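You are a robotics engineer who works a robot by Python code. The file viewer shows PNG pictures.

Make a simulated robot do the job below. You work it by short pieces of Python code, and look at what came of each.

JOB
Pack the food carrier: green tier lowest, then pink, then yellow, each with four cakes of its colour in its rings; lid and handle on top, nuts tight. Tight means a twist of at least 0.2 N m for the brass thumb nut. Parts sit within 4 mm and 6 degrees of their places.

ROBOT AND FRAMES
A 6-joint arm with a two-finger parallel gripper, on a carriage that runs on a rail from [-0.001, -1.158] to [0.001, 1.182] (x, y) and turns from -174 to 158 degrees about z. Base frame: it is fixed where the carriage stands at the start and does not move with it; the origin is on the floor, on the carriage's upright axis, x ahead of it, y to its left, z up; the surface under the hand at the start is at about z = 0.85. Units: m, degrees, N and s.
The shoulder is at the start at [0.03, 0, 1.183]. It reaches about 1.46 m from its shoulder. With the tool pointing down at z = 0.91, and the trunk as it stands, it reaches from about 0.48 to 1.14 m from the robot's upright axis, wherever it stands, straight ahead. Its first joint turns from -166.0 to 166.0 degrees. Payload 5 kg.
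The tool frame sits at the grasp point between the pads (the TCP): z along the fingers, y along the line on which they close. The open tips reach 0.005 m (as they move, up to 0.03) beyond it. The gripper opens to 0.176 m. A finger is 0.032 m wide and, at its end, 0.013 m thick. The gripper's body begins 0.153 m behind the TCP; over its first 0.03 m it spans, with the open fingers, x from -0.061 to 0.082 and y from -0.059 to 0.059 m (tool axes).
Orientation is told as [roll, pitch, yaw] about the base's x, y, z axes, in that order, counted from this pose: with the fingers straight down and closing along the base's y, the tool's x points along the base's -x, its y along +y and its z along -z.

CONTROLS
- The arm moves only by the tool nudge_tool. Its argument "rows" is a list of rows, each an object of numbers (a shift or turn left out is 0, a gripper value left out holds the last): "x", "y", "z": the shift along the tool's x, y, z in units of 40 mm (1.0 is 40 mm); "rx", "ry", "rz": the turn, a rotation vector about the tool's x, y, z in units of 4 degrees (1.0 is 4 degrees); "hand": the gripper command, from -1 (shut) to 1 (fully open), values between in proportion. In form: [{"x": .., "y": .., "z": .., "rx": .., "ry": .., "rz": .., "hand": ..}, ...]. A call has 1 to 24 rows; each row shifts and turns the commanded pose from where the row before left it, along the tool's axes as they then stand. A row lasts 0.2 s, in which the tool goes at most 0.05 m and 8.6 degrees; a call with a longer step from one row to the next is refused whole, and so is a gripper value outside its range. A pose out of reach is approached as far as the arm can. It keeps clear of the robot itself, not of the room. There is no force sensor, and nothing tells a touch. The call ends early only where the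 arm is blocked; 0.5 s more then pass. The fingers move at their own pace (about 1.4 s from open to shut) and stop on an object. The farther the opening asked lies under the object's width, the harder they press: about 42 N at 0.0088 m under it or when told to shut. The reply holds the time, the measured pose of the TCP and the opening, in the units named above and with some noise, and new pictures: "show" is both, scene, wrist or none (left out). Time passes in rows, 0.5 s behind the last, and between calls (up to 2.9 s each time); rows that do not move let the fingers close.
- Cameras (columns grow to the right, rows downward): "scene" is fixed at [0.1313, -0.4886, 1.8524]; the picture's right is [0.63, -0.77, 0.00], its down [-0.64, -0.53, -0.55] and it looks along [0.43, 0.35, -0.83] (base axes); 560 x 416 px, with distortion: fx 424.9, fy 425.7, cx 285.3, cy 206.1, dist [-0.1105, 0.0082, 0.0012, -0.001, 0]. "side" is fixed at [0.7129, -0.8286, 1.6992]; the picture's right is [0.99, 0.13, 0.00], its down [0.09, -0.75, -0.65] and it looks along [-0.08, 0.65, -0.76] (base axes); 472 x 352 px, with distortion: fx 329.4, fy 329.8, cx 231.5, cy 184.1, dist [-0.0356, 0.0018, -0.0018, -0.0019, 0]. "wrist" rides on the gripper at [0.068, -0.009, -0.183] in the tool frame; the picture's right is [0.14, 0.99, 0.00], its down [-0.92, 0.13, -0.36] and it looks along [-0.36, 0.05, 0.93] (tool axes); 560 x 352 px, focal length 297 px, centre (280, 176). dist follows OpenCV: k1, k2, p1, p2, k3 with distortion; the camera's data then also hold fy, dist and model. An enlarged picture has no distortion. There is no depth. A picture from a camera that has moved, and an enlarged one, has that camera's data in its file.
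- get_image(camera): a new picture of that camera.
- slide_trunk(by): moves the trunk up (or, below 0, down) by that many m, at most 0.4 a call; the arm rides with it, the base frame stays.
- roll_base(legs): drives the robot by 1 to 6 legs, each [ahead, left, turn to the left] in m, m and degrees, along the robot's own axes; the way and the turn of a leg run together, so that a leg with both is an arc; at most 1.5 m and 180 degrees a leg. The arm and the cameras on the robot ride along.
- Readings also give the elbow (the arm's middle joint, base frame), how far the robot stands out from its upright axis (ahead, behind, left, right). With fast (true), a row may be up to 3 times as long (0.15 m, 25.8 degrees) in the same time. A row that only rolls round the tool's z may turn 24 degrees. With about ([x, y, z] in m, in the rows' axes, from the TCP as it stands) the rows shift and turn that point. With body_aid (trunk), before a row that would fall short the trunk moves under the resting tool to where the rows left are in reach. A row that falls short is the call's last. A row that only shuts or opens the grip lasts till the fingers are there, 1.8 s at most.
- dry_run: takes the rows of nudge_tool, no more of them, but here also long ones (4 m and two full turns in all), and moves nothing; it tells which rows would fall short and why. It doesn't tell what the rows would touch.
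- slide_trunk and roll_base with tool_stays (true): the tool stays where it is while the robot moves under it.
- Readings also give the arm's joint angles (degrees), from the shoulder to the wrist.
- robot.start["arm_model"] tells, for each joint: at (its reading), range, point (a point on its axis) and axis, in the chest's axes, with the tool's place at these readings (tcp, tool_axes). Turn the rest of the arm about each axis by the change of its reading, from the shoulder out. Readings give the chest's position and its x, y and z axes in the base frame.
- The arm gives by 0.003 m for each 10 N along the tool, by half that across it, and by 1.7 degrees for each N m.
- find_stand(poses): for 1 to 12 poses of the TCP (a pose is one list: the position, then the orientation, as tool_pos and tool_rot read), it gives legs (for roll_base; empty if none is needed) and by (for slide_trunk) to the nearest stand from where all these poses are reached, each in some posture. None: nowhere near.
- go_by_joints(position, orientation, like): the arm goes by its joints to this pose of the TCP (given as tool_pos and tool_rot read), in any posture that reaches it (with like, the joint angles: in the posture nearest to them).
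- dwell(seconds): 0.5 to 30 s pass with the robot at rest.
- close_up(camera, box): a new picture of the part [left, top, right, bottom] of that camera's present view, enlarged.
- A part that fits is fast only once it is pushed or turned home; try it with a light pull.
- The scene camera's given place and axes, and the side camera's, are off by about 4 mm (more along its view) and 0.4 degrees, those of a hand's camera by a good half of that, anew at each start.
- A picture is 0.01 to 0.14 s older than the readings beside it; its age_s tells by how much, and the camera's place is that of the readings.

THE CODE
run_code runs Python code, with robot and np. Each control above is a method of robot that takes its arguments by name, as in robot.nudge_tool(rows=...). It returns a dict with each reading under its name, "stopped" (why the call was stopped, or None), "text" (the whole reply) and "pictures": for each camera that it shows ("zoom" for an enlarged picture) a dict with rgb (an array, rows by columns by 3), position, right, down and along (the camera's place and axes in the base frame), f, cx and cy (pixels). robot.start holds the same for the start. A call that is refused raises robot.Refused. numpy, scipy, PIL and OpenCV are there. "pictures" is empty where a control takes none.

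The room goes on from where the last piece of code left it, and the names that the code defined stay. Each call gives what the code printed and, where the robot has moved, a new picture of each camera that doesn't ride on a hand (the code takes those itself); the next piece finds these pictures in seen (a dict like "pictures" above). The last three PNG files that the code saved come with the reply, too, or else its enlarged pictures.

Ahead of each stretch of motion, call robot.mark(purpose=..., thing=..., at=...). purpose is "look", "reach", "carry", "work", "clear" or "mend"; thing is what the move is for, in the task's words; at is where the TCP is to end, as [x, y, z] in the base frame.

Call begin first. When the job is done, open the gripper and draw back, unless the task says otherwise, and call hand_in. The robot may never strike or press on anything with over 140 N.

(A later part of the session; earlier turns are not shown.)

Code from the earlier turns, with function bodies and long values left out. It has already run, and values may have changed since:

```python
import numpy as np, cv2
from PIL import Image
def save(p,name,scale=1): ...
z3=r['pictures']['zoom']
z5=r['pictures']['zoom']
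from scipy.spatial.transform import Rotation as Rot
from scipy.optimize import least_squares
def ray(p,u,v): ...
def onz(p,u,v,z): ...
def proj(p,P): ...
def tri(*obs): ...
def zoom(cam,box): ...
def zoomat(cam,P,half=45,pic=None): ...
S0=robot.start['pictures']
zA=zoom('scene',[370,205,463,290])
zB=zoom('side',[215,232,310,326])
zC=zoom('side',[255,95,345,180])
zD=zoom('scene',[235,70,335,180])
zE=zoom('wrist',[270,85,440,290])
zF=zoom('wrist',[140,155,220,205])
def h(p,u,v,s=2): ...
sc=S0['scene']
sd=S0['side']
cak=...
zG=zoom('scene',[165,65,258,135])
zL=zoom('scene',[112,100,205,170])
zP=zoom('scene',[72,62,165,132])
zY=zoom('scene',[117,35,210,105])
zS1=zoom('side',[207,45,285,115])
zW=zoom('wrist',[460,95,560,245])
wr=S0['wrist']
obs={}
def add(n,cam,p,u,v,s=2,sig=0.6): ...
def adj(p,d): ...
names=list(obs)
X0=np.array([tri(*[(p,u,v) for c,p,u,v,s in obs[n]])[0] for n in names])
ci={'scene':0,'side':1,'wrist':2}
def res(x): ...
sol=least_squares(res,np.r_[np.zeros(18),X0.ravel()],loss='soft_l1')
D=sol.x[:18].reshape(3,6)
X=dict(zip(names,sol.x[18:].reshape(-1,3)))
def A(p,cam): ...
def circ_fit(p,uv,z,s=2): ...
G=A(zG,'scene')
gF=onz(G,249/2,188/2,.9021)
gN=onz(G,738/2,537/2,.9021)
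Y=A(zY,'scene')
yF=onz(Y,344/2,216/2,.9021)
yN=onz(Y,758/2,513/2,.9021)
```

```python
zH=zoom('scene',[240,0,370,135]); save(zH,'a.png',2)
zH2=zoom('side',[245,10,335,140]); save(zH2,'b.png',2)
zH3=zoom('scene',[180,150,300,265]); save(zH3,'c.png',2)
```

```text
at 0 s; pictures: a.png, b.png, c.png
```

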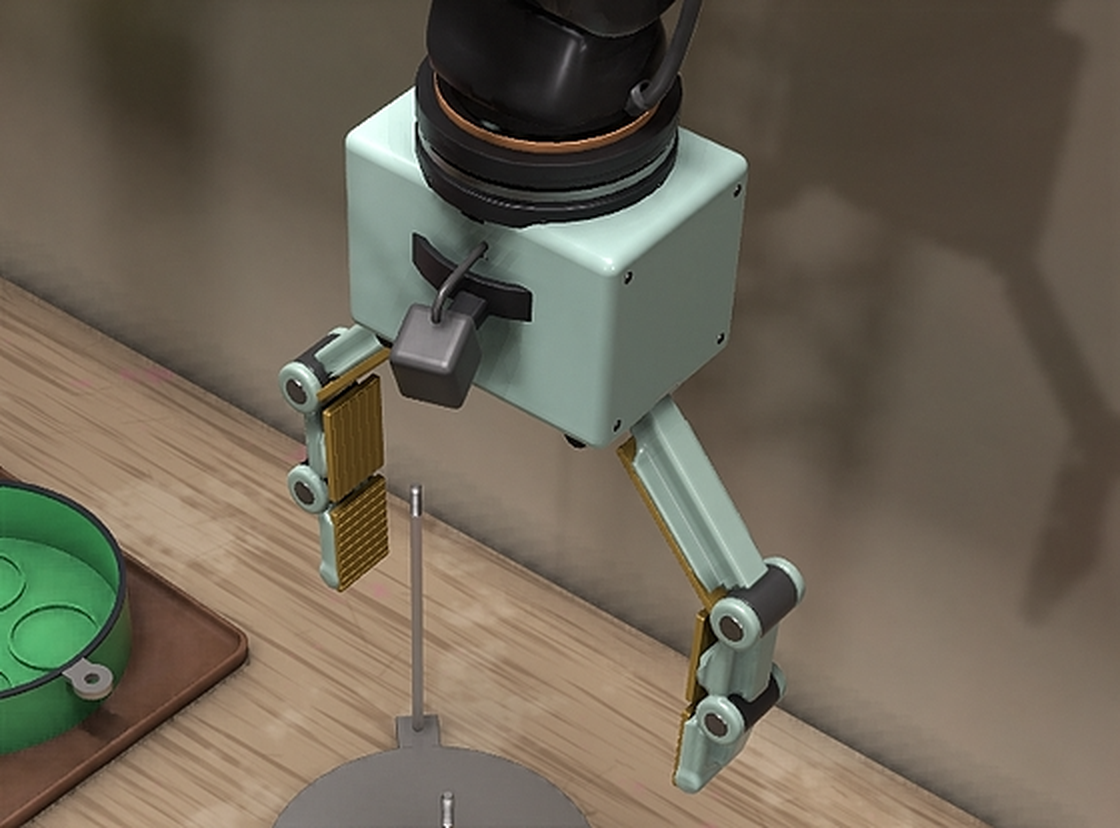

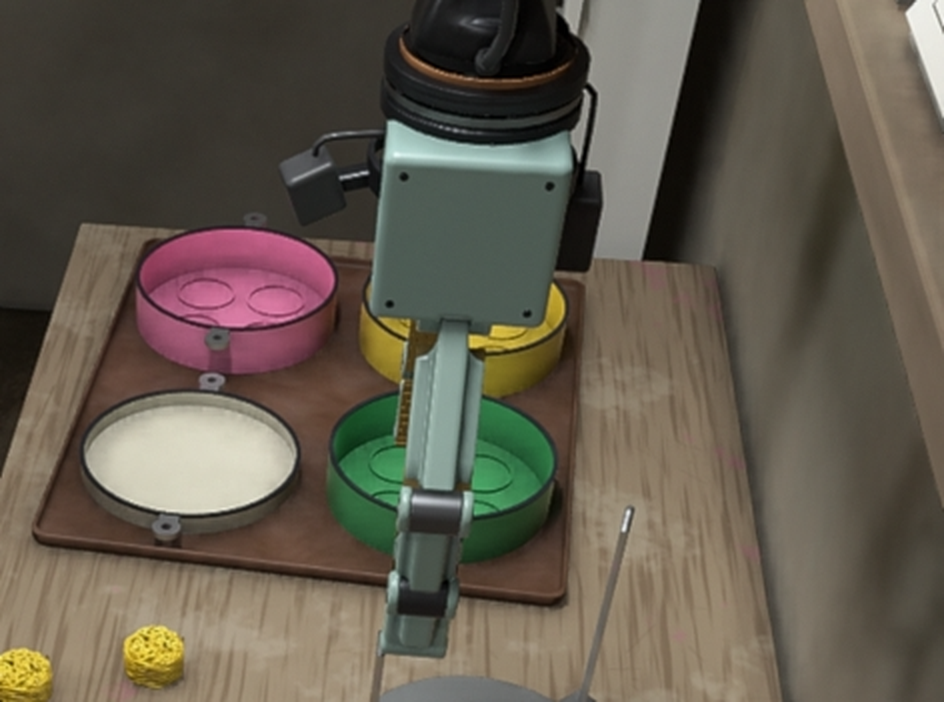

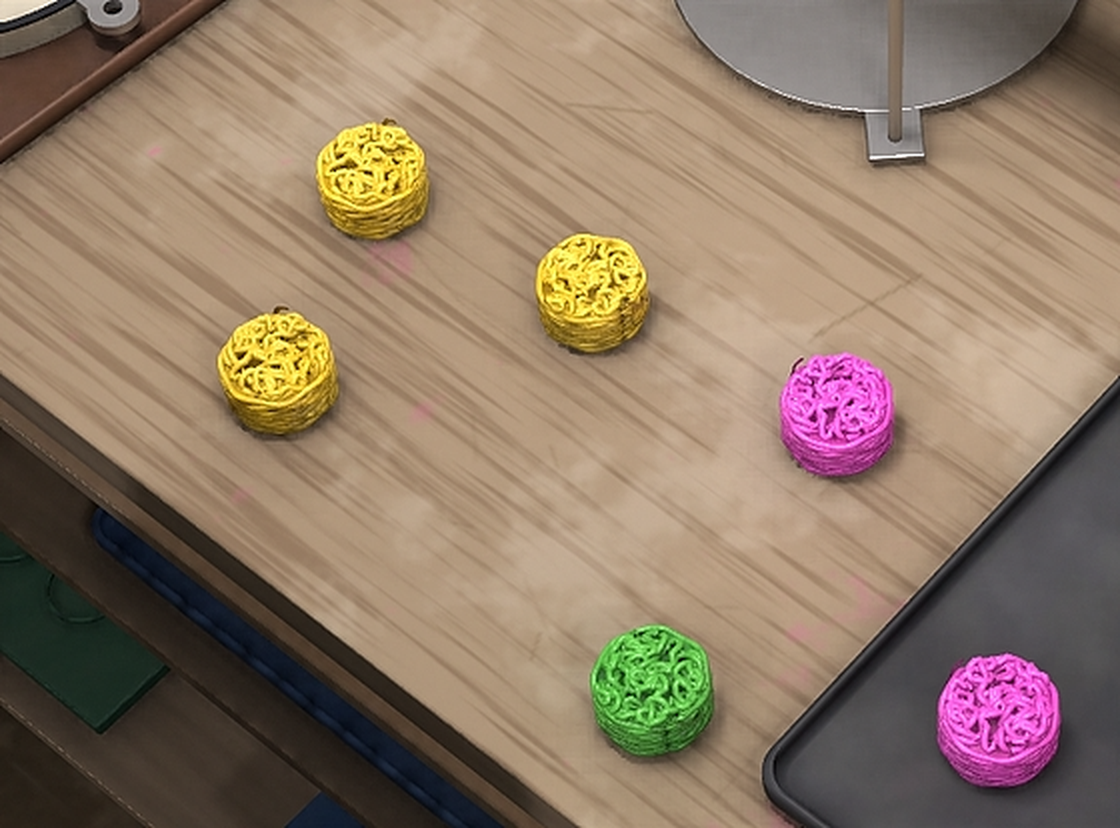

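```python
def onplane(p,u,v,n,c):
    o,d=ray(p,u,v); n=np.array(n,float); return o+d*((c-o@n)/(d@n))
T0=np.array(robot.start['tool_pos'])
H=A(zH,'scene'); W0=A(wr,'wrist')
for nm,(a,b) in {'+y distal joint':((307,489),(978,396)),'-y distal joint':((717,723),(146,285)),'+y tip pad corner':((341,591),(839,335)),'+y tip pad far corner':((388,553),(810,417)),'-y tip':((673,781),(297,262))}.items():
    P,e=tri(h(H,*a),h(W0,*b)); print(nm,P-T0,e)
for nm,a in {'+y mid joint':(298,389),'-y mid joint':(732,628),'-y prox pad top':(620,447),'-y prox pad bottom':(709,607)}.items():
    print(nm,onplane(H,a[0]/2,a[1]/2,[1,0,0],T0[0]-(0.02 if 'joint' in nm else .014))-T0)
def cmask(rgb,col):
    hsv=cv2.cvtColor(np.array(rgb).astype(np.uint8),cv2.COLOR_RGB2HSV).astype(int); Hh,Ss,Vv=hsv[...,0],hsv[...,1],hsv[...,2]
    if col=='y': m=(Hh>=17)&(Hh<=35)&(Ss>135)&(Vv>60)
    if col=='g': m=(Hh>=42)&(Hh<=80)&(Ss>90)&(Vv>35)
    if col=='p': m=(Hh>=140)&(Hh<=168)&(Ss>95)&(Vv>60)
    return m.astype(np.uint8)
def hull_at(p,col,P):
    m=cmask(p['rgb'],col); m=cv2.morphologyEx(m,cv2.MORPH_OPEN,np.ones((2,2),np.uint8),anchor=(0,0)) if 0 else m
    m=cv2.morphologyEx(m,cv2.MORPH_CLOSE,np.ones((5,5),np.uint8)); m=cv2.morphologyEx(m,cv2.MORPH_OPEN,np.ones((5,5),np.uint8))
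    n,lab,st,ce=cv2.connectedComponentsWithStats(m)
    uv=proj(p,P)[0]; c=[i for i in range(1,n) if st[i,4]>150]
    i=min(c,key=lambda i:np.linalg.norm(ce[i]-uv)); yy,xx=np.nonzero(lab==i)
    return np.stack([xx+.5,yy+.5],1)
ang=np.linspace(0,2*np.pi,48,endpoint=False); DIR=np.stack([np.cos(ang),np.sin(ang)],1)
th=np.linspace(0,2*np.pi,90,endpoint=False)
def circle(c,r,z): return np.stack([c[0]+r*np.cos(th),c[1]+r*np.sin(th),np.full_like(th,z)],1)
def cyl_res(p,pix,c,r,z0,z1):
    uv=proj(p,np.r_[circle(c,r,z0),circle(c,r,z1)])
    return ((uv@DIR.T).max(0)-(pix@DIR.T).max(0)-.5)/p['f']*np.linalg.norm(np.r_[c[:2],z1]-p['position'])*1000
cakes={}; cakeviews={}
for k,(a,b) in cak.items():
    P=tri((A(sc,'scene'),*a),(A(sd,'side'),*b))[0]
    V=[A(zoomat('scene',P,47,sc),'scene'),A(zoomat('side',P,40,sd),'side')]
    PX=[hull_at(v,k[0],P) for v in V]; cakeviews[k]=(V,PX)
    so=least_squares(lambda x:np.concatenate([cyl_res(v,px,x[:2],x[2],x[3],x[4]) for v,px in zip(V,PX)]),[P[0],P[1],.022,.853,.88],x_scale=.001)
    cakes[k]=so.x; print(k,so.x,round(so.x[4]-so.x[3],4),round(so.fun.std(),2))
```

```text
+y distal joint [-0.0166  0.1043  0.0457] [0.0, 0.0]
-y distal joint [-0.016  -0.1055  0.0426] [0.0, 0.0]
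+y tip pad corner [-0.0139  0.0904 -0.0033] [0.1, 0.1]
+y tip pad far corner [ 0.0168  0.0894 -0.0025] [0.0, 0.0]
-y tip [-0.0142 -0.0875 -0.0024] [0.1, 0.1]
+y mid joint [-0.02   0.103  0.098]
-y mid joint [-0.02   -0.1091  0.0961]
-y prox pad top [-0.014  -0.0493  0.1434]
-y prox pad bottom [-0.014  -0.0946  0.0937]
y1 [0.5881 0.1579 0.0222 0.8538 0.8753] 0.0214 0.6
y2 [0.4966 0.1198 0.0221 0.8537 0.8758] 0.0221 0.59
y3 [0.6032 0.0509 0.022  0.8535 0.8745] 0.021 0.28
p1 [ 0.6203 -0.0626  0.022   0.854   0.8757] 0.0218 0.45
g1 [ 0.4845 -0.0875  0.022   0.8544  0.8751] 0.0208 0.4
p2 [ 0.553  -0.1948  0.0223  0.8595  0.8806] 0.0211 0.52
y4 [ 0.6206 -0.3387  0.0222  0.8592  0.8793] 0.0201 0.39
p3 [ 0.6283 -0.4085  0.0224  0.8598  0.8787] 0.0189 0.34
g2 [ 0.456  -0.4013  0.0224  0.8557  0.8749] 0.0192 0.45
g3 [ 0.5577 -0.4954  0.0221  0.8535  0.8746] 0.0211 0.45
g4 [ 0.6739 -0.5276  0.0223  0.8534  0.8727] 0.0193 0.33
p4 [ 0.8404 -0.2407  0.0221  0.8532  0.874 ] 0.0208 0.35
at 0 s; pictures: 043_zoom.png, 044_zoom.png, 045_zoom.png
```

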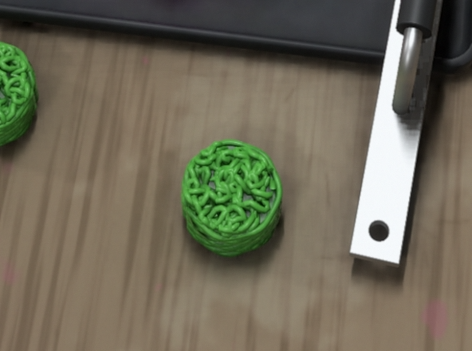

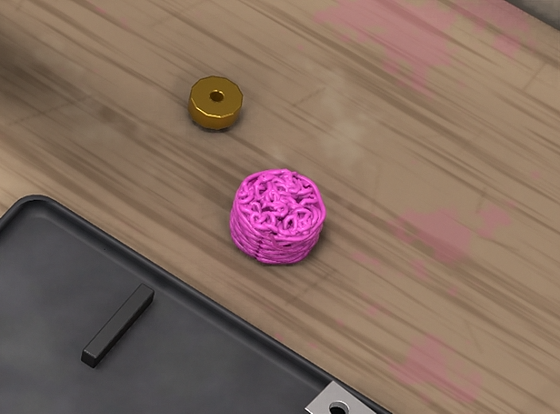

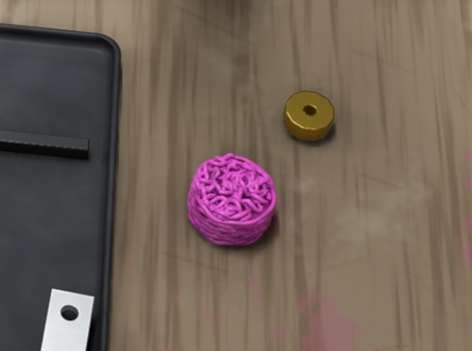

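```python
R0=np.diag([-1.,1,-1])
def RM(rpy): return Rot.from_euler('xyz',rpy,degrees=True).as_matrix()@R0
cmd={'p':np.array([0.7558,-0.0235,1.119]),'o':np.zeros(3),'w':0.176}
LOG=[]
def hand(w): return float(np.clip(w/0.088-1,-1,1))
def WP(p,yaw=None,w=None,r=0.04,v=0.047,o=None): 
    return dict(p=np.array(p,float),o=(np.array(o,float) if o is not None else (None if yaw is None else np.array([0,0,yaw],float))),w=w,r=r,v=v)
def plan(wps,acc=0.02):
    Q=[np.r_[cmd['p'],cmd['o'],cmd['w']]]; 
    for w in wps: Q.append(np.r_[w['p'],Q[-1][3:6] if w['o'] is None else w['o'],Q[-1][6] if w['w'] is None else w['w']])
    Q=np.array(Q); n=len(Q)
    ln=lambda d:max(np.linalg.norm(d[:3]),np.linalg.norm(d[3:6])/8.2*0.047,abs(d[6])/0.026*0.047*0.5,1e-6)
    L=[ln(Q[i+1]-Q[i]) for i in range(n-1)]
    pts=[Q[0]];vs=[wps[0]['v']];cur=Q[0]
    for i in range(1,n):
        v=wps[i-1]['v']
        if i<n-1:
            r=wps[i-1]['r']; ra=min(r,L[i-1]*(0.5 if i>1 else 0.9)); rb=min(r,L[i]*(0.5 if i<n-2 else 0.9))
            a=Q[i]+(Q[i-1]-Q[i])*ra/L[i-1]; b=Q[i]+(Q[i+1]-Q[i])*rb/L[i]
        else: a=Q[i]
        for t in np.linspace(0,1,80)[1:]: pts.append(cur+(a-cur)*t); vs.append(v)
        cur=a
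        if i<n-1:
            for t in np.linspace(0,1,40)[1:]: pts.append((1-t)**2*a+2*t*(1-t)*Q[i]+t*t*b); vs.append(v+(wps[i]['v']-v)*t)
            cur=b
    pts=np.array(pts); ds=np.array([ln(d) for d in np.diff(pts,axis=0)]); V=np.array(vs); V[0]=V[-1]=min(0.004,V[0],V[-1])
    for i in range(1,len(V)): V[i]=min(V[i],np.sqrt(V[i-1]**2+2*acc*ds[i-1]))
    for i in range(len(V)-2,-1,-1): V[i]=min(V[i],np.sqrt(V[i+1]**2+2*acc*ds[i]))
    T=np.r_[0,np.cumsum(ds/((V[1:]+V[:-1])/2))]; N=max(1,int(np.ceil(T[-1])))
    tt=np.linspace(0,T[-1],N+1)
    return np.stack([np.interp(tt,T,pts[:,k]) for k in range(7)],1)
def torows(S):
    rows=[]
    for a,b in zip(S[:-1],S[1:]):
        Ra,Rb=RM(a[3:6]),RM(b[3:6]); d=Ra.T@(b[:3]-a[:3])/0.04; rv=np.degrees(Rot.from_matrix(Ra.T@Rb).as_rotvec())/4
        rows.append(dict(x=float(d[0]),y=float(d[1]),z=float(d[2]),rx=float(rv[0]),ry=float(rv[1]),rz=float(rv[2]),hand=hand(b[6])))
    return rows
last=robot.start
def run(S,show='wrist'):
    global last
    rows=torows(S); k=int(np.ceil(len(rows)/24)); idx=np.linspace(0,len(rows),k+1).round().astype(int)
    for i0,i1 in zip(idx[:-1],idx[1:]):
        last=robot.nudge_tool(rows=rows[i0:i1],show=show if i1==len(rows) else 'none')
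        cmd['p']=S[i1,:3].copy();cmd['o']=S[i1,3:6].copy();cmd['w']=S[i1,6]
        e=np.array(last['tool_pos'])-cmd['p']; LOG.append((cmd['p'].copy(),cmd['o'].copy(),np.array(last['tool_pos']),np.array(last['tool_rot']),last['opening']))
        print(f"t={last['clock']} rows={i1-i0} pos={last['tool_pos']} err(mm)={np.round(e*1000,1)} rot={last['tool_rot']} open={last['opening']} (cmd {cmd['w']:.4f}) stopped={last['stopped']}")
        if last['stopped']: print(last['text']); raise RuntimeError('stopped')
    return last
def cur(): return np.r_[cmd['p'],cmd['o'],cmd['w']]
def grip_rows(S,w,n=1):
    e=S[-1].copy(); e[6]=w; return np.vstack([S]+[e]*n)
def ext(w): return 0.005+np.sqrt(.097**2-(w/2-.023)**2)-.072
def mark(purpose,thing,at): robot.mark(purpose=purpose,thing=thing,at=[round(float(a),4) for a in at])
def u2(a): return np.array([np.cos(np.radians(a)),np.sin(np.radians(a)),0])
tiers={'green':(np.array([.7888,.3937,.9022]),86.2),'pink':(np.array([.6007,.6421,.9022]),86.45),'yellow':(np.array([.8037,.6295,.9022]),86.15),'lid':(np.array([.5858,.4071,.876]),86.3)}
c,a=tiers['green']; gp=c+0.0883*u2(a+90)
S=plan([WP([0.74,0.10,1.10],-28,0.13,r=.08),WP([gp[0],gp[1],1.02],a-180,0.024,r=.06),WP([gp[0],gp[1],0.955])])
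print(len(S),S); print(robot.dry_run(rows=torows(S))['text'])
# top view
def ortho(p,z,x0=.40,x1=1.05,y0=-.62,y1=.25,res=.0008):
    xs=np.arange(x1,x0,-res); ys=np.arange(y1,y0,-res); XX,YY=np.meshgrid(xs,ys,indexing='ij')
    uv=proj(p,np.stack([XX.ravel(),YY.ravel(),np.full(XX.size,z)],1)).reshape(*XX.shape,2).astype(np.float32)-.5
    im=cv2.remap(np.array(p['rgb']).astype(np.uint8),uv[...,0],uv[...,1],cv2.INTER_CUBIC)
    return im,(lambda P:(int(round((y1-P[1])/res)),int(round((x1-P[0])/res))))
im,f=ortho(A(sc,'scene'),.86)
for k,v in cakes.items(): cv2.circle(im,f(v),int(.022/.0008),(255,255,255),1); cv2.putText(im,k,f(v),0,.6,(0,0,0),2)
Image.fromarray(im).save('a.png')
```

```text
16 [[  0.7558  -0.0235   1.119    0.       0.       0.       0.176 ]
 [  0.7545  -0.0135   1.1175   0.       0.      -2.2596   0.1723]
 [  0.7515   0.0105   1.1138   0.       0.      -7.7026   0.1633]
 [  0.7471   0.0446   1.1085   0.       0.     -15.4359   0.1506]
 [  0.7426   0.0794   1.1024   0.       0.     -23.2695   0.1378]
 [  0.7381   0.1144   1.0951   0.       0.     -31.1031   0.1251]
 [  0.7335   0.1498   1.0866   0.       0.     -38.9367   0.1124]
 [  0.7288   0.1855   1.0772   0.       0.     -46.7703   0.0998]
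 [  0.7241   0.2211   1.0677   0.       0.     -54.6039   0.0871]
 [  0.7194   0.2568   1.0581   0.       0.     -62.4375   0.0745]
 [  0.7147   0.2924   1.0486   0.       0.     -70.2711   0.0619]
 [  0.7101   0.3281   1.0391   0.       0.     -78.1047   0.0493]
 [  0.7054   0.3638   1.0285   0.       0.     -85.9383   0.0367]
 [  0.7015   0.3931   0.9983   0.       0.     -92.3824   0.0263]
 [  0.7007   0.3994   0.968    0.       0.     -93.7654   0.0241]
 [  0.7007   0.3996   0.955    0.       0.     -93.8      0.024 ]]
every row is in reach
at 0 s; pictures: scene, side, a.png
```

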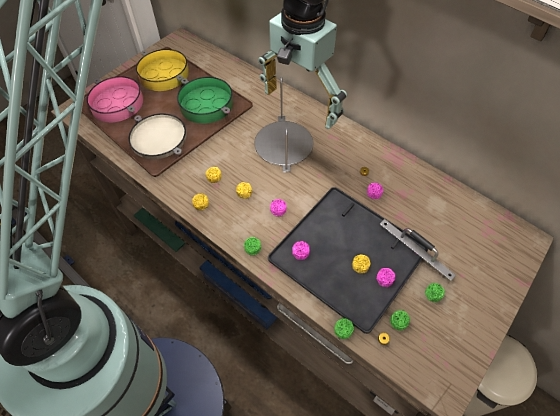

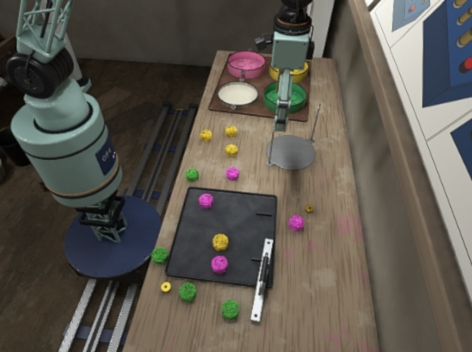

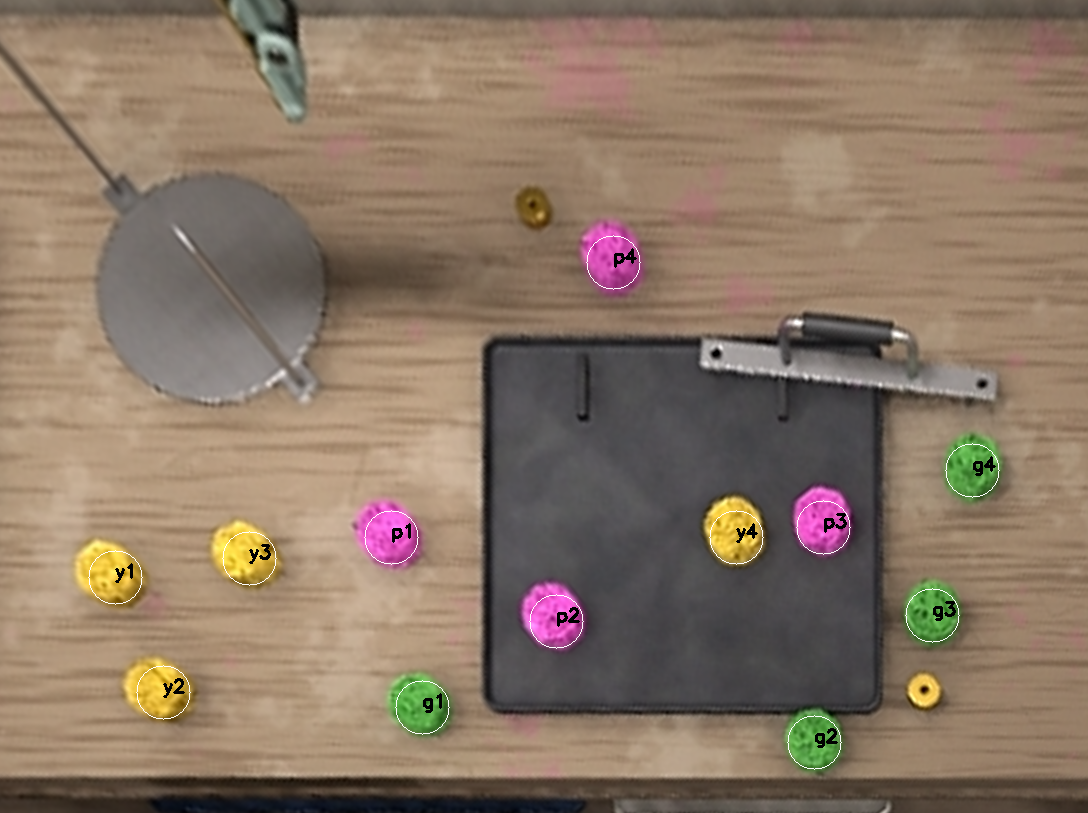

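```python
mark('reach','green tier',[gp[0],gp[1],0.905])
r=run(S); print(r['text'])
w1=r['pictures']['wrist']; save(w1,'a.png',2)
def overlay(p,polys,name,scale=2,pts=()):
    im=np.array(Image.fromarray(np.array(p['rgb']).astype(np.uint8)).resize((p['rgb'].shape[1]*scale,p['rgb'].shape[0]*scale),Image.LANCZOS))
    for P in polys:
        for u,v in proj(p,P)*scale:
            if 0<=u<im.shape[1] and 0<=v<im.shape[0]: cv2.circle(im,(int(u),int(v)),1,(255,0,0),-1)
    for P in pts:
        u,v=proj(p,P)[0]*scale; cv2.drawMarker(im,(int(u),int(v)),(0,255,255),cv2.MARKER_CROSS,12,1)
    Image.fromarray(im).save(name)
zs=zoomat('side',gp+[0,0,.03],45); save(zs,'b.png',2)
zs2=zoomat('scene',gp+[0,0,.03],50); save(zs2,'c.png',2)
```

```text
t=3.5 rows=15 pos=[0.7012, 0.3992, 0.9552] err(mm)=[ 0.5 -0.4  0.2] rot=[0.1, -0.2, -93.7] open=0.024 (cmd 0.0240) stopped=None
clock: 3.5
tool_pos: [0.7012, 0.3992, 0.9552]
tool_rot: [0.1, -0.2, -93.7]
opening: 0.024
joint angles: [-30.9, 41.5, 0.0, 102.0, -0.4, 36.6, 124.8]
elbow: [0.4297, 0.2389, 1.638]
joints allow a turn about the tool's z of: [40.0, -290.0]
trunk travel left (down, up): [-0.15, 0.2]
robot x, y, heading: [-0.0069, 0.0003, 0.0]
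stands out: [0.772, 0.247, 1.413, 1.388]
chest position: [-0.0002, 0.0007, 1.1825]
chest axes: [[1.0, 0.0, 0.0003], [0.0, 1.0, 0.0002], [-0.0003, -0.0002, 1.0]]
at 4 s; pictures: scene, side, a.png, b.png, c.png
```

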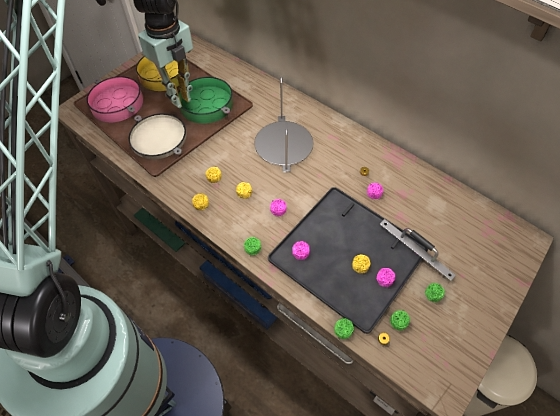

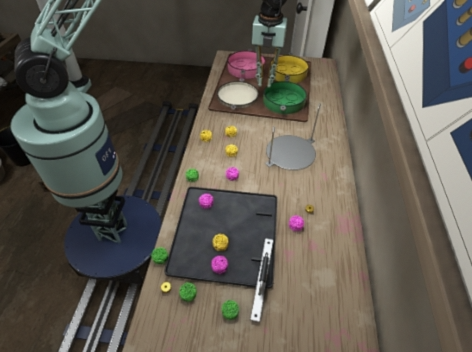

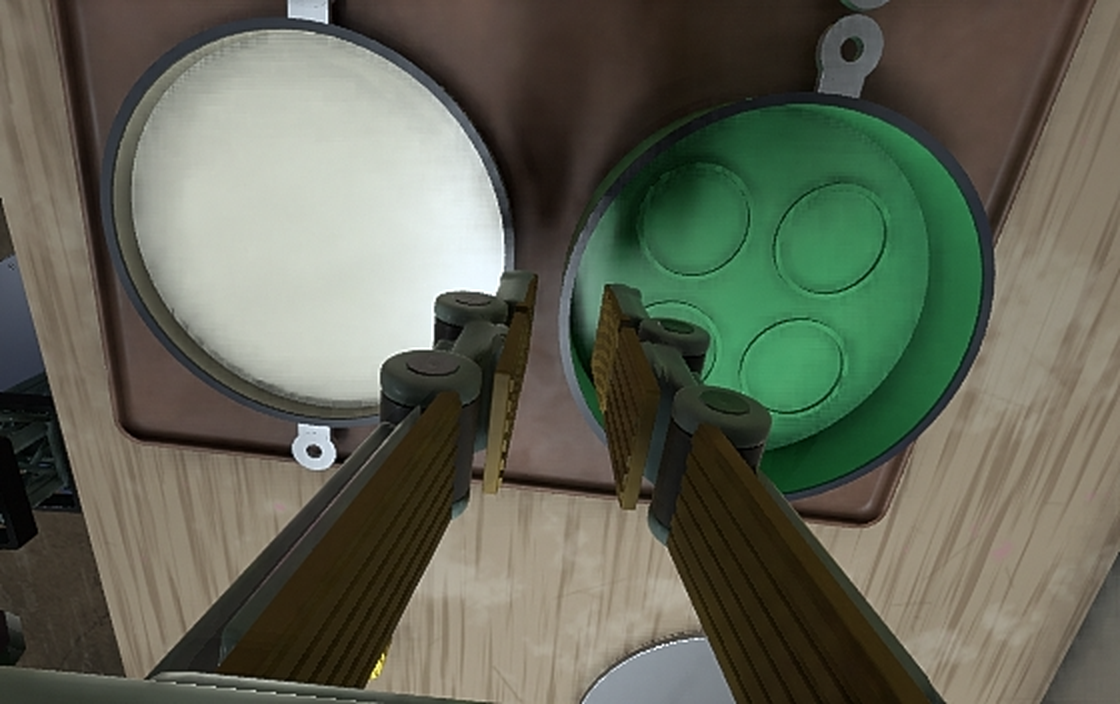

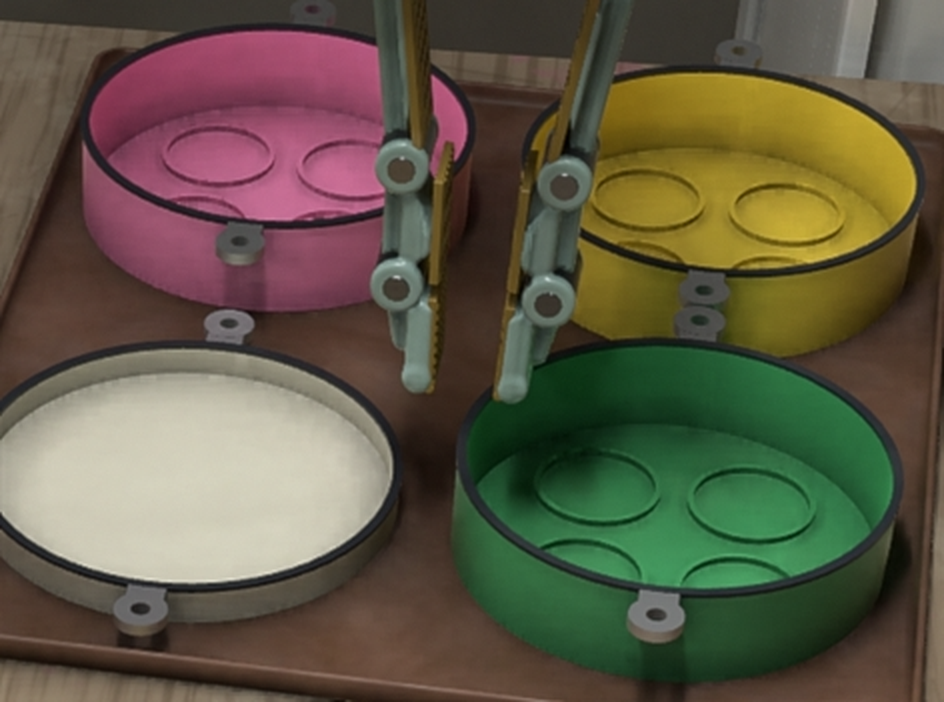

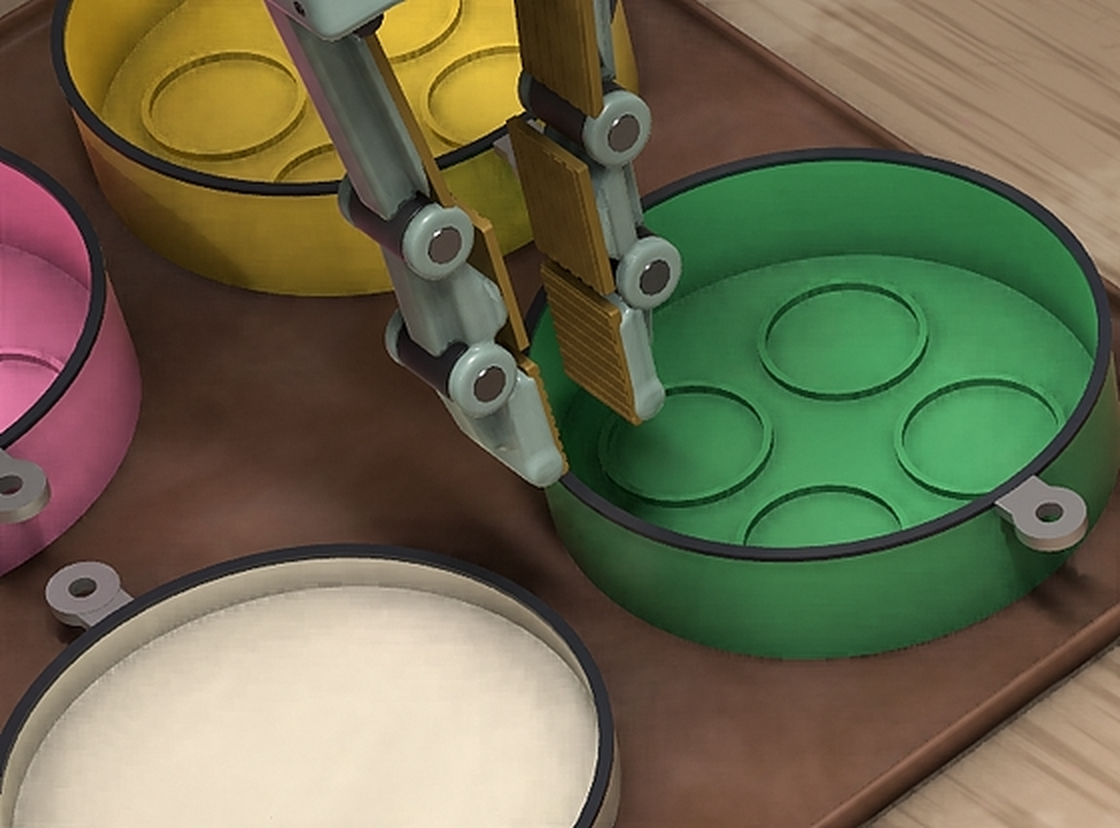

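```python
def tiles(items,name,half=22,mag=8,cols=3):
    ims=[];info=[]
    for lab,p,P,*polys in items:
        u,v=proj(p,P)[0]; im=np.array(p['rgb']).astype(np.uint8)
        M=np.array([[mag,0,(half-u+.5)*mag-.5],[0,mag,(half-v+.5)*mag-.5]])
        t=cv2.warpAffine(im,M,(2*half*mag,2*half*mag),flags=cv2.INTER_CUBIC)
        c=half*mag
        for pl in polys:
            for a,b in (proj(p,pl)-[u,v])*mag+c: cv2.circle(t,(int(a),int(b)),1,(255,0,0),-1)
        cv2.drawMarker(t,(c,c),(0,255,255),cv2.MARKER_CROSS,10,1); cv2.putText(t,lab,(3,14),0,.5,(255,255,0),1)
        ims.append(t)
    while len(ims)%cols: ims.append(np.zeros_like(ims[0]))
    Image.fromarray(np.vstack([np.hstack(ims[i:i+cols]) for i in range(0,len(ims),cols)])).save(name)
def zuv(cam,u,v,half=None):
    W,Hh={'scene':(560,416),'side':(472,352),'wrist':(560,352)}[cam]; hw=half or W/12; hh=hw*Hh/W
    u=np.clip(u,hw,W-hw); v=np.clip(v,hh,Hh-hh)
    return zoom(cam,[round(u-hw),round(v-hh),round(u+hw),round(v+hh)])
wa=zuv('wrist',425,30,70); wb=zuv('wrist',157,225,50); wc=zuv('wrist',385,140,130)
save(wa,'a.png',2); save(wb,'b.png',2); save(wc,'c.png',2)
print(w1['position'],wa['position'])
rS=zoomat('side',[.82,.08,.95],42,sd); rC=zoomat('scene',[.82,.08,.96],66,sc)
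```

```text
[0.6949 0.468  1.1403] [0.6949 0.468  1.1403]
at 4 s; pictures: a.png, b.png, c.png
```

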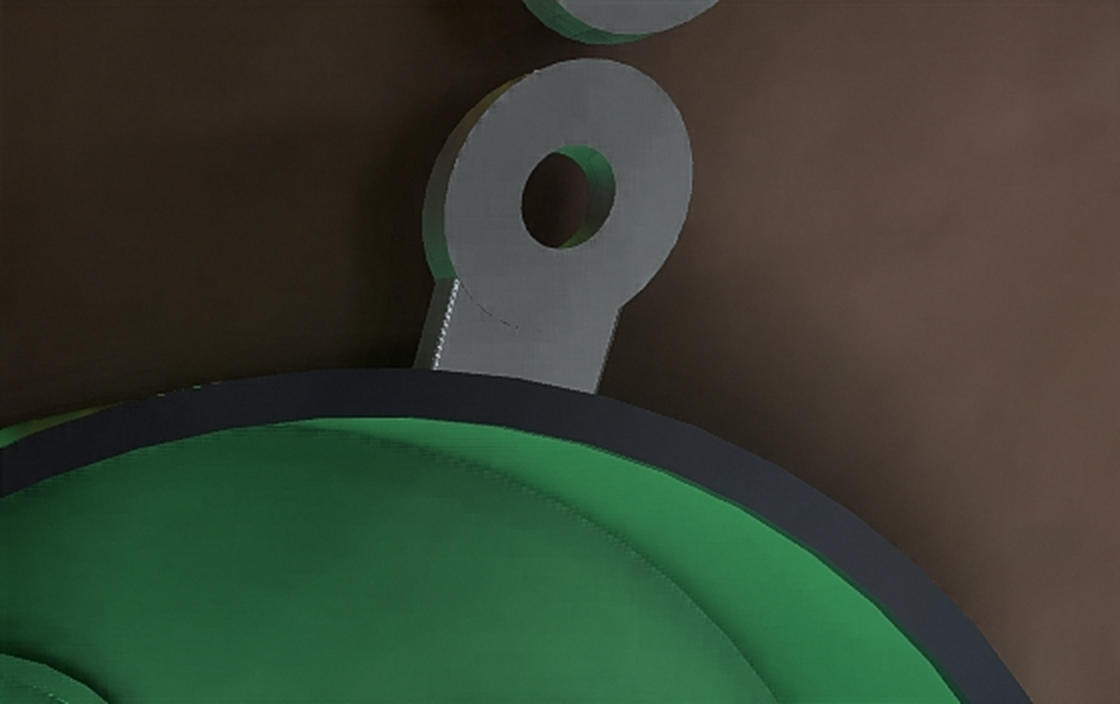

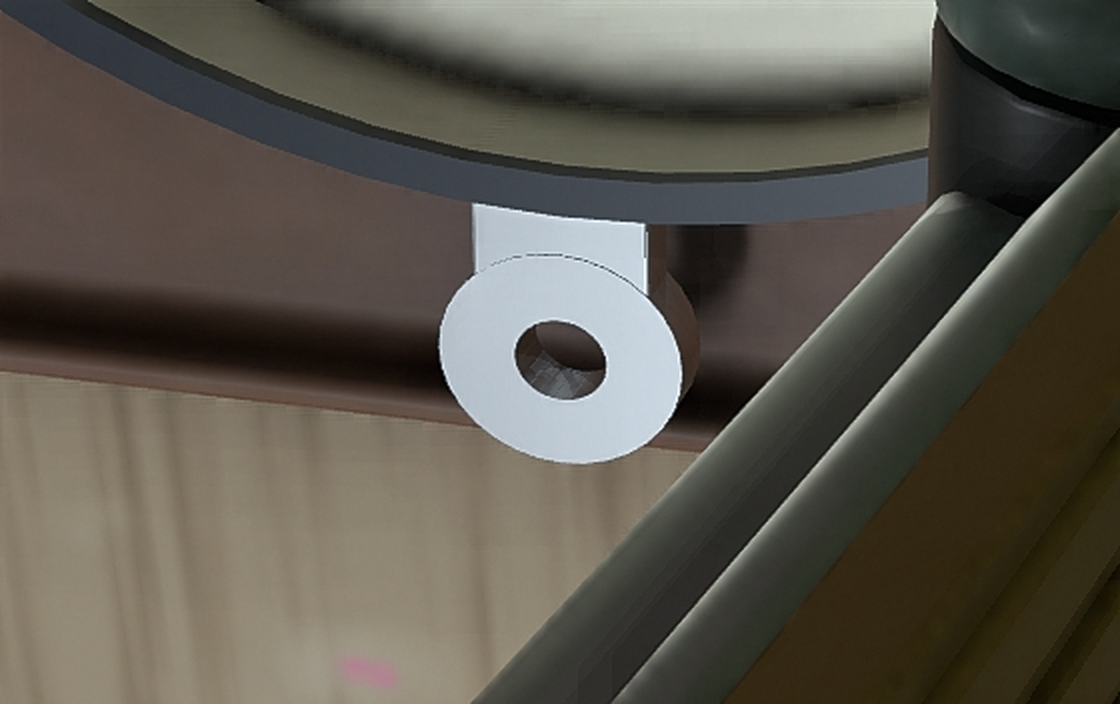

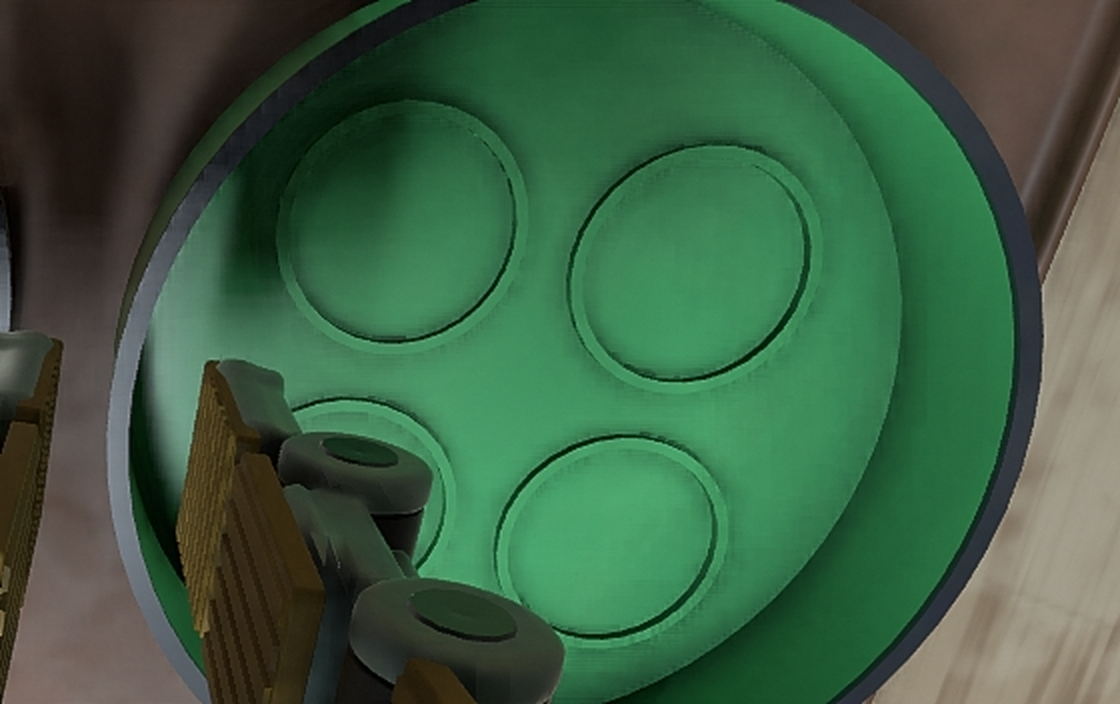

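```python
rS=zoom('side',[255,100,335,172]); rC=zoom('scene',[240,72,330,142]); save(rS,'a.png',2); save(rC,'b.png',2)
print(proj(A(rS,'side'),[X['rodN_top'],X['rodF_top'],X['rodN_base'],X['rodF_base']])*2, proj(A(rC,'scene'),[X['rodN_top'],X['rodF_top']])*2)
```

```text
[[265.3328 264.1737]
 [716.4085  36.4398]
 [220.2317 619.9067]
 [629.045  391.8668]] [[579.0886 682.0056]
 [514.7067  68.6074]]
at 4 s; pictures: a.png, b.png
```

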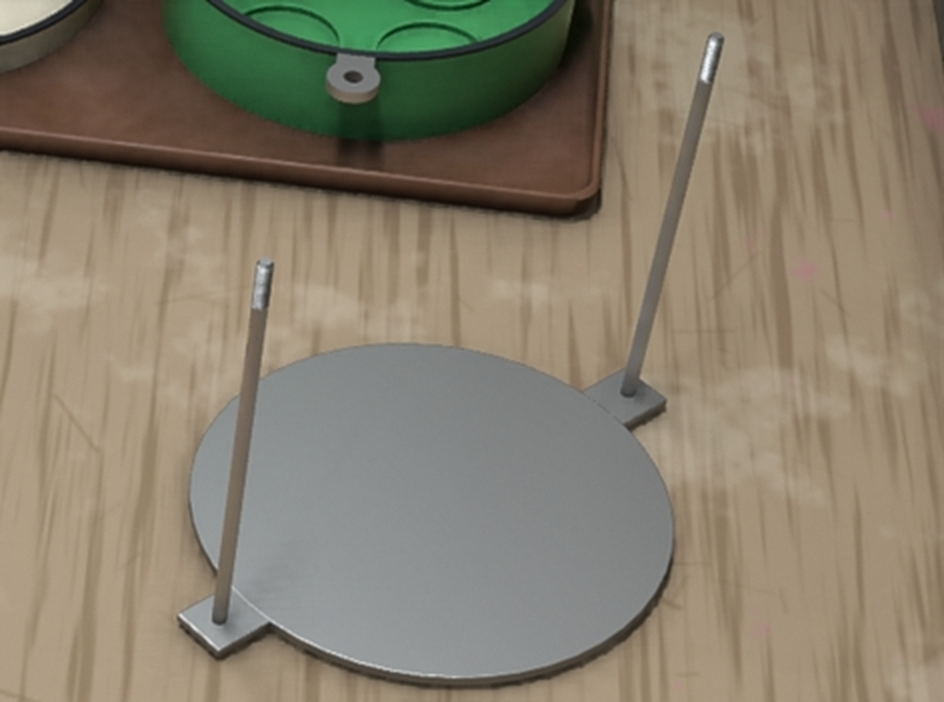

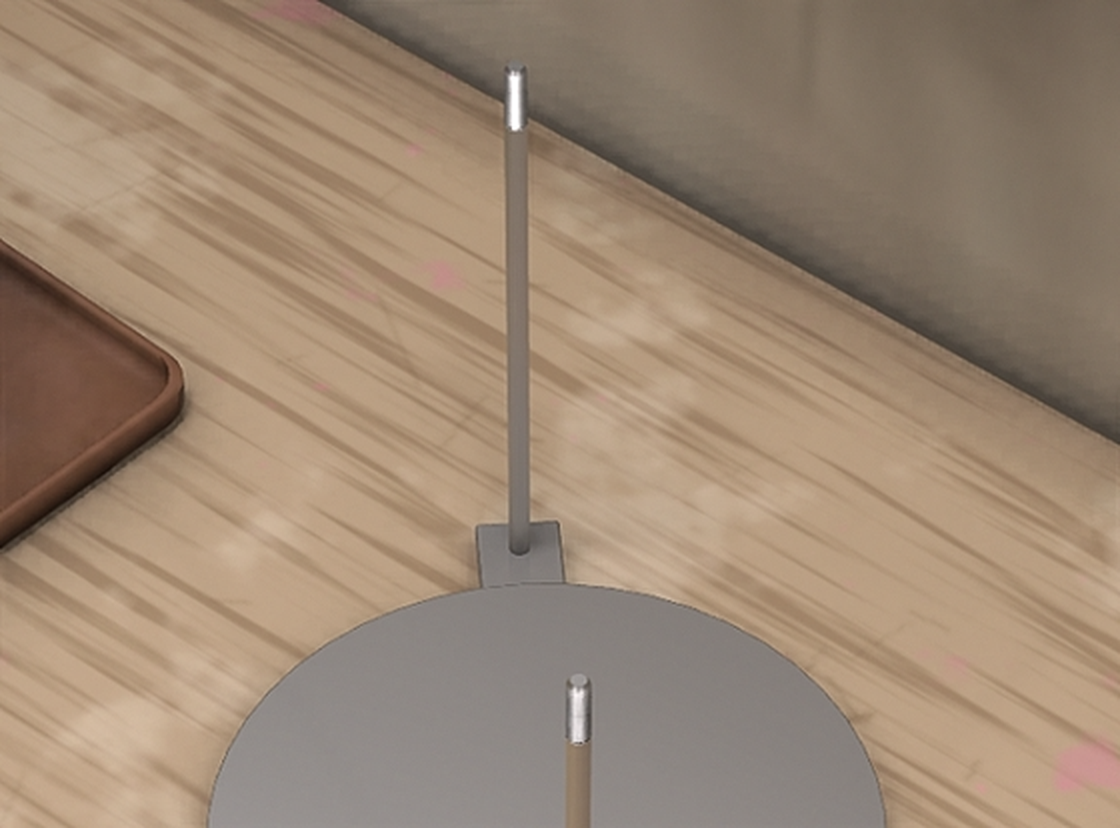

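```python
views={0:(np.array(robot.start['tool_pos']),np.array(robot.start['tool_rot']),wr),1:(np.array(last['tool_pos']),np.array(last['tool_rot']),w1)}
for k,(p,o,w) in views.items():
    R=RM(o); print(R.T@(w['position']-p),R.T@w['right'],R.T@w['along'])
OB=[]  # name, cam, view, pic, u, v, sig
for n,L in obs.items():
    if n.startswith('tab') or n.startswith('hc'): sg=1.5
    else: sg=0.6
    for c,p,u,v,s in L: OB.append((n,c,0,p,u,v,sg))
def ob(n,c,k,p,u,v,s=2,sig=.6): OB.append((n,c,k,p,u/s,v/s,sig))
ob('rodN_top','side',1,rS,265.5,262.5);ob('rodF_top','side',1,rS,716,36.5);ob('rodN_base','side',1,rS,220,619);ob('rodF_base','side',1,rS,628.5,392)
ob('rodN_top','scene',1,rC,579,680);ob('rodF_top','scene',1,rC,515,68);ob('rodF_base','scene',1,rC,519.5,549)
ob('gN','side',1,rS,353,77);ob('gN','side',1,zs,656,615)
ob('gF','scene',0,zG,249,188);ob('gF','side',1,zs,699,321);ob('gF','wrist',1,wa,568.5,196.5,sig=1)
ob('yN','scene',0,zY,758,513);ob('yN','side',1,zs,704,290);ob('yF','scene',0,zY,344,216);ob('yF','side',1,zs,738,50)
ob('lN','wrist',1,wb,561,360,sig=1)
ob('ring1','scene',0,zG,516.5,354,sig=1);ob('ring1','wrist',1,wc,694,270,sig=1.5);ob('ring1','side',1,zs,751,504,sig=1)
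ob('ring2','scene',0,zG,349,466,sig=1);ob('ring2','wrist',1,wc,402,228,sig=1.5);ob('ring2','side',1,zs,596,485,sig=1)
# finger caps: (sx,sy,joint,view,cam,pic,u,v)
FB=[(-1,-1,'d',1,'scene',zs2,489,383),(-1,1,'d',1,'scene',zs2,654,276),(-1,-1,'m',1,'scene',zs2,445,245),(-1,1,'m',1,'scene',zs2,623,133),
(-1,-1,'d',1,'side',zs,395,288),(-1,1,'d',1,'side',zs,549,303),(-1,-1,'m',1,'side',zs,401,168),(-1,1,'m',1,'side',zs,565,187),
(1,1,'d',1,'wrist',wc,360,451),(1,1,'m',1,'wrist',wc,463,614),(1,-1,'d',1,'wrist',w1,470,300),(1,-1,'m',1,'wrist',w1,432,368),
(1,1,'d',0,'scene',zH,307,489),(1,-1,'d',0,'scene',zH,717,723),(1,1,'m',0,'scene',zH,298,389),(1,-1,'m',0,'scene',zH,732,628),
(1,1,'d',0,'wrist',zW,790,480),(1,-1,'d',0,'wrist',wr,146,285)]
def camR(p): return np.stack([p['right'],p['down'],p['along']],1)
def wadj(p,m,tp=None,dv=None):
    q=dict(p); C=camR(p); pos=np.array(p['position'])+C@m[:3]; C=C@Rot.from_rotvec(m[3:]).as_matrix()
    if dv is not None:
        R=Rot.from_rotvec(dv[3:]).as_matrix(); pos=tp+dv[:3]+R@(pos-tp); C=R@C
    q['position']=pos; q['right'],q['down'],q['along']=C.T; return q
EQZ=[('rodN_base','rodF_base'),('rodN_top','rodF_top'),('nut1','nut2'),('pN','pF'),('pN','gN'),('gN','gF'),('yN','gF'),('yN','yF'),('lN','lF'),('ring1','ring2')]
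EQD=[('rodN_top','rodF_top'),('hole1','hole2'),('pN','pF'),('lN','lF'),('gN','gF'),('yN','yF')]
def BA():
    global D,X,DV,FP,MW
    names=list(dict.fromkeys(o[0] for o in OB)); vk=list(views); nv=len(vk); fv=sorted(set(f[3] for f in FB))
    X0=np.array([X[n] if n in X else tri(*[(o[3],o[4],o[5]) for o in OB if o[0]==n])[0] for n in names])
    def unpack(x):
        D=x[:18].reshape(3,6); DV=dict(zip(vk,x[18:18+6*nv].reshape(-1,6))); i=18+6*nv
        FP=x[i:i+2+2*len(fv)]; i+=2+2*len(fv); return D,DV,FP,dict(zip(names,x[i:].reshape(-1,3)))
    def res(x):
        D,DV,FP,X=unpack(x); r=[]
        cam=lambda c,k,p: wadj(p,D[2],views[k][0],DV[k]) if c=='wrist' else adj(p,D[ci[c]])
        for n,c,k,p,u,v,s in OB: r+=list((proj(cam(c,k,p),X[n])[0]-[u,v])/s)
        for sx,sy,j,k,c,p,u,v in FB:
            i=fv.index(k); P=np.array([sx*FP[0],sy*FP[2+2*i],FP[3+2*i]-(FP[1] if j=='m' else 0)])
            P=views[k][0]+DV[k][:3]+Rot.from_rotvec(DV[k][3:]).as_matrix()@RM(views[k][1])@P
            r+=list((proj(cam(c,k,p),P)[0]-[u/2,v/2])/(1.0))
        for i,(a,b) in enumerate([(.003,.3),(.003,.3),(.0017,.17)]): r+=list(D[i,:3]/a)+list(D[i,3:]/np.radians(b))
        for k in vk: r+=list(DV[k][:3]/.0004)+list(DV[k][3:]/np.radians(.1))
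        w=1/.0002
        r+=list((X['rodN_base']-X['rodN_top'])[:2]*w)+list((X['rodF_base']-X['rodF_top'])[:2]*w)
        r+=[(X[a][2]-X[b][2])*w for a,b in EQZ]+[(np.linalg.norm(X[a]-X[b])-.212)*w*.5 for a,b in EQD]
        return np.array(r)
    so=least_squares(res,np.r_[np.zeros(18+6*nv),.019,.052,[.05,-.03]*len(fv),X0.ravel()],loss='soft_l1',x_scale=.001)
    D,DV,FP,X=unpack(so.x); MW=D[2]
    print(D[:,:3]*1000,'\n',np.degrees(D[:,3:]),'rms',np.sqrt(np.mean(so.fun**2)),'FP',FP)
    for k in vk: print(k,DV[k][:3]*1000,np.degrees(DV[k][3:]))
    e=so.fun[:2*len(OB)].reshape(-1,2); print([(o[0],o[1],np.round(x,1)) for o,x in zip(OB,e) if np.abs(x).max()>2])
    print('fingers',np.round(so.fun[2*len(OB):2*len(OB)+2*len(FB)],1))
def A(p,cam): return wadj(p,MW) if cam=='wrist' else adj(p,D[ci[cam]])
BA()
for n in X: print(n,X[n])
for a,b in EQD:
    d=X[b]-X[a]; print(a,np.linalg.norm(d),np.degrees(np.arctan2(d[1],d[0])),(X[a]+X[b])/2)
```

```text
[ 0.0666 -0.0104 -0.1839] [ 0.1385  0.9904 -0.0011] [-0.3582  0.0512  0.9322]
[ 0.0676 -0.0104 -0.1854] [0.1399 0.9901 0.0003] [-0.359   0.0505  0.9319]
[[-2.3783  0.1237  0.2669]
 [-0.9188  1.5389  2.9019]
 [-0.7297 -0.251   0.8063]] 
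 [[-0.0874 -0.0642 -0.0916]
 [ 0.0621 -0.1708  0.0044]
 [ 0.0268 -0.1533  0.0047]] rms 0.6066112205474321 FP [ 0.0161  0.0501  0.1059 -0.043   0.0309 -0.0187]
0 [ 0.2222 -0.0388 -0.0237] [ 0.0474 -0.0018 -0.0104]
1 [-0.1562  0.012  -0.0181] [ 0.0233  0.0686 -0.0138]
[('nut1', 'scene', array([1.5, 3. ]))]
fingers [-1.8  0.9  1.  -0.3 -0.3 -0.9 -0.7 -0.  -0.8  0.1  0.7  0.9  0.4  0.9 -0.9 -0.4  1.8  1.7 -4.2  0.7 -0.3 -0.3  1.5 -1.1 -1.3  1.1 -0.1 -0.2  0.5
  0.8 -1.2 -1.8  0.4 -0.7 -0.3 -0.2]
rodN_base [0.746  0.0094 0.8575]
rodF_base [0.8996 0.1554 0.8575]
rodN_top [0.7459 0.0094 1.0251]
rodF_top [0.8995 0.1554 1.025 ]
hole1 [ 0.7596 -0.3256  0.8735]
hole2 [ 0.7395 -0.5365  0.8679]
nut1 [ 0.883  -0.1782  0.8661]
nut2 [ 0.4966 -0.4901  0.8661]
gN [0.783  0.2874 0.9008]
pN [0.5948 0.5358 0.9008]
pF [0.6079 0.7473 0.9008]
lN [0.5796 0.3004 0.8753]
lF [0.5933 0.5119 0.8753]
tabN1 [0.7308 0.0109 0.8554]
tabN2 [ 0.7462 -0.006   0.8571]
tabF1 [0.8977 0.1693 0.8596]
tabF2 [0.9142 0.153  0.8582]
hc1 [ 0.7504 -0.3132  0.8732]
hc2 [ 0.7714 -0.3148  0.8733]
hc3 [ 0.7489 -0.5489  0.8674]
hc4 [ 0.7283 -0.5468  0.8655]
gF [0.7966 0.499  0.9008]
yN [0.7979 0.5234 0.9008]
yF [0.8117 0.7349 0.9009]
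ring1 [0.8244 0.4241 0.8617]
ring2 [0.7594 0.4283 0.8617]
rodN_top 0.21192470671303837 43.55604525033476 [0.8227 0.0824 1.025 ]
hole1 0.21189848847690074 -95.4686329415888 [ 0.7495 -0.4311  0.8707]
pN 0.2119618853499243 86.45865841618331 [0.6014 0.6416 0.9008]
lN 0.211957562398422 86.29525892464251 [0.5865 0.4061 0.8753]
gN 0.2121089539211636 86.31702252606566 [0.7898 0.3932 0.9008]
yN 0.2119881868064901 86.26422199510343 [0.8048 0.6292 0.9008]
at 4 s; pictures: none, as the robot has not moved
```

```python
def AW(p,k): return wadj(p,MW,views[k][0],DV[k])
Wc=AW(wc,1); G=A(zG,'scene'); Zs=A(zs,'side')
def fit3(sets):
    def f(x): return np.concatenate([np.linalg.norm(np.array([onz(p,u/2,v/2,x[3]) for u,v in uv])[:,:2]-x[:2],axis=1)-x[2] for p,uv in sets])
    so=least_squares(f,[.79,.39,.09,.88],x_scale=.001); return so.x,so.fun.std()
print('rim inner',fit3([(Wc,[(1014,340),(131,440),(833,703),(780,2),(478,2),(230,165)]),(AW(wa,1),[(390,418),(700,492),(100,462)]),(G,[(182,395),(450,574),(789,340)])]))
print('floor',fit3([(Wc,[(902,320),(850,140),(760,612),(850,500)]),(AW(wa,1),[(550,505),(775,700)]),(G,[(212,465),(300,335),(530,262),(700,295),(785,372)]),(Zs,[(680,424),(479,488),(869,528)])]))
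print('bottom',fit3([(G,[(300,650),(480,693),(650,655),(815,455)]),(Zs,[(680,680),(453,530)]),(AW(zW,0),[(748,400),(900,155),(1090,76)])]))
print('ring outer',circ_fit(Wc,[(277,228),(410,100),(529,215),(395,353)],.8617),'inner',circ_fit(Wc,[(289,228),(410,112),(518,215),(395,342)],.8617))
Wa=AW(wa,1)
print('hole',circ_fit(Wa,[(521,203),(615,188),(578,145),(558,248)],.9008),'ear',circ_fit(Wa,[(445,215),(590,58),(693,170),(625,303)],.9008))
for z in (.8938,.8948,.8958): print(z,circ_fit(Wa,[(589,195),(560,152),(562,246),(584,170)],z))
```

```text
rim inner (array([0.7896, 0.3933, 0.0864, 0.9004]), np.float64(0.00035600231640530046))
floor (array([0.7904, 0.3933, 0.0858, 0.8622]), np.float64(0.0005817993092956461))
bottom (array([0.7917, 0.3978, 0.0911, 0.8559]), np.float64(0.0007254483526095533))
ring outer (array([0.76  , 0.4276, 0.0271]), np.float64(5.001143807630004e-05)) inner (array([0.7601, 0.4277, 0.0246]), np.float64(4.3907535342453674e-05))
hole (array([0.7966, 0.499 , 0.0042]), np.float64(5.103014967090293e-06)) ear (array([0.7967, 0.499 , 0.011 ]), np.float64(9.462031169103768e-07))
0.8938 (array([0.7973, 0.4992, 0.0044]), np.float64(4.309106106478895e-05))
0.8948 (array([0.7969, 0.4991, 0.0043]), np.float64(4.291566256983681e-05))
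0.8958 (array([0.7965, 0.499 , 0.0043]), np.float64(4.274026407623255e-05))
at 4 s; pictures: none, as the robot has not moved
```

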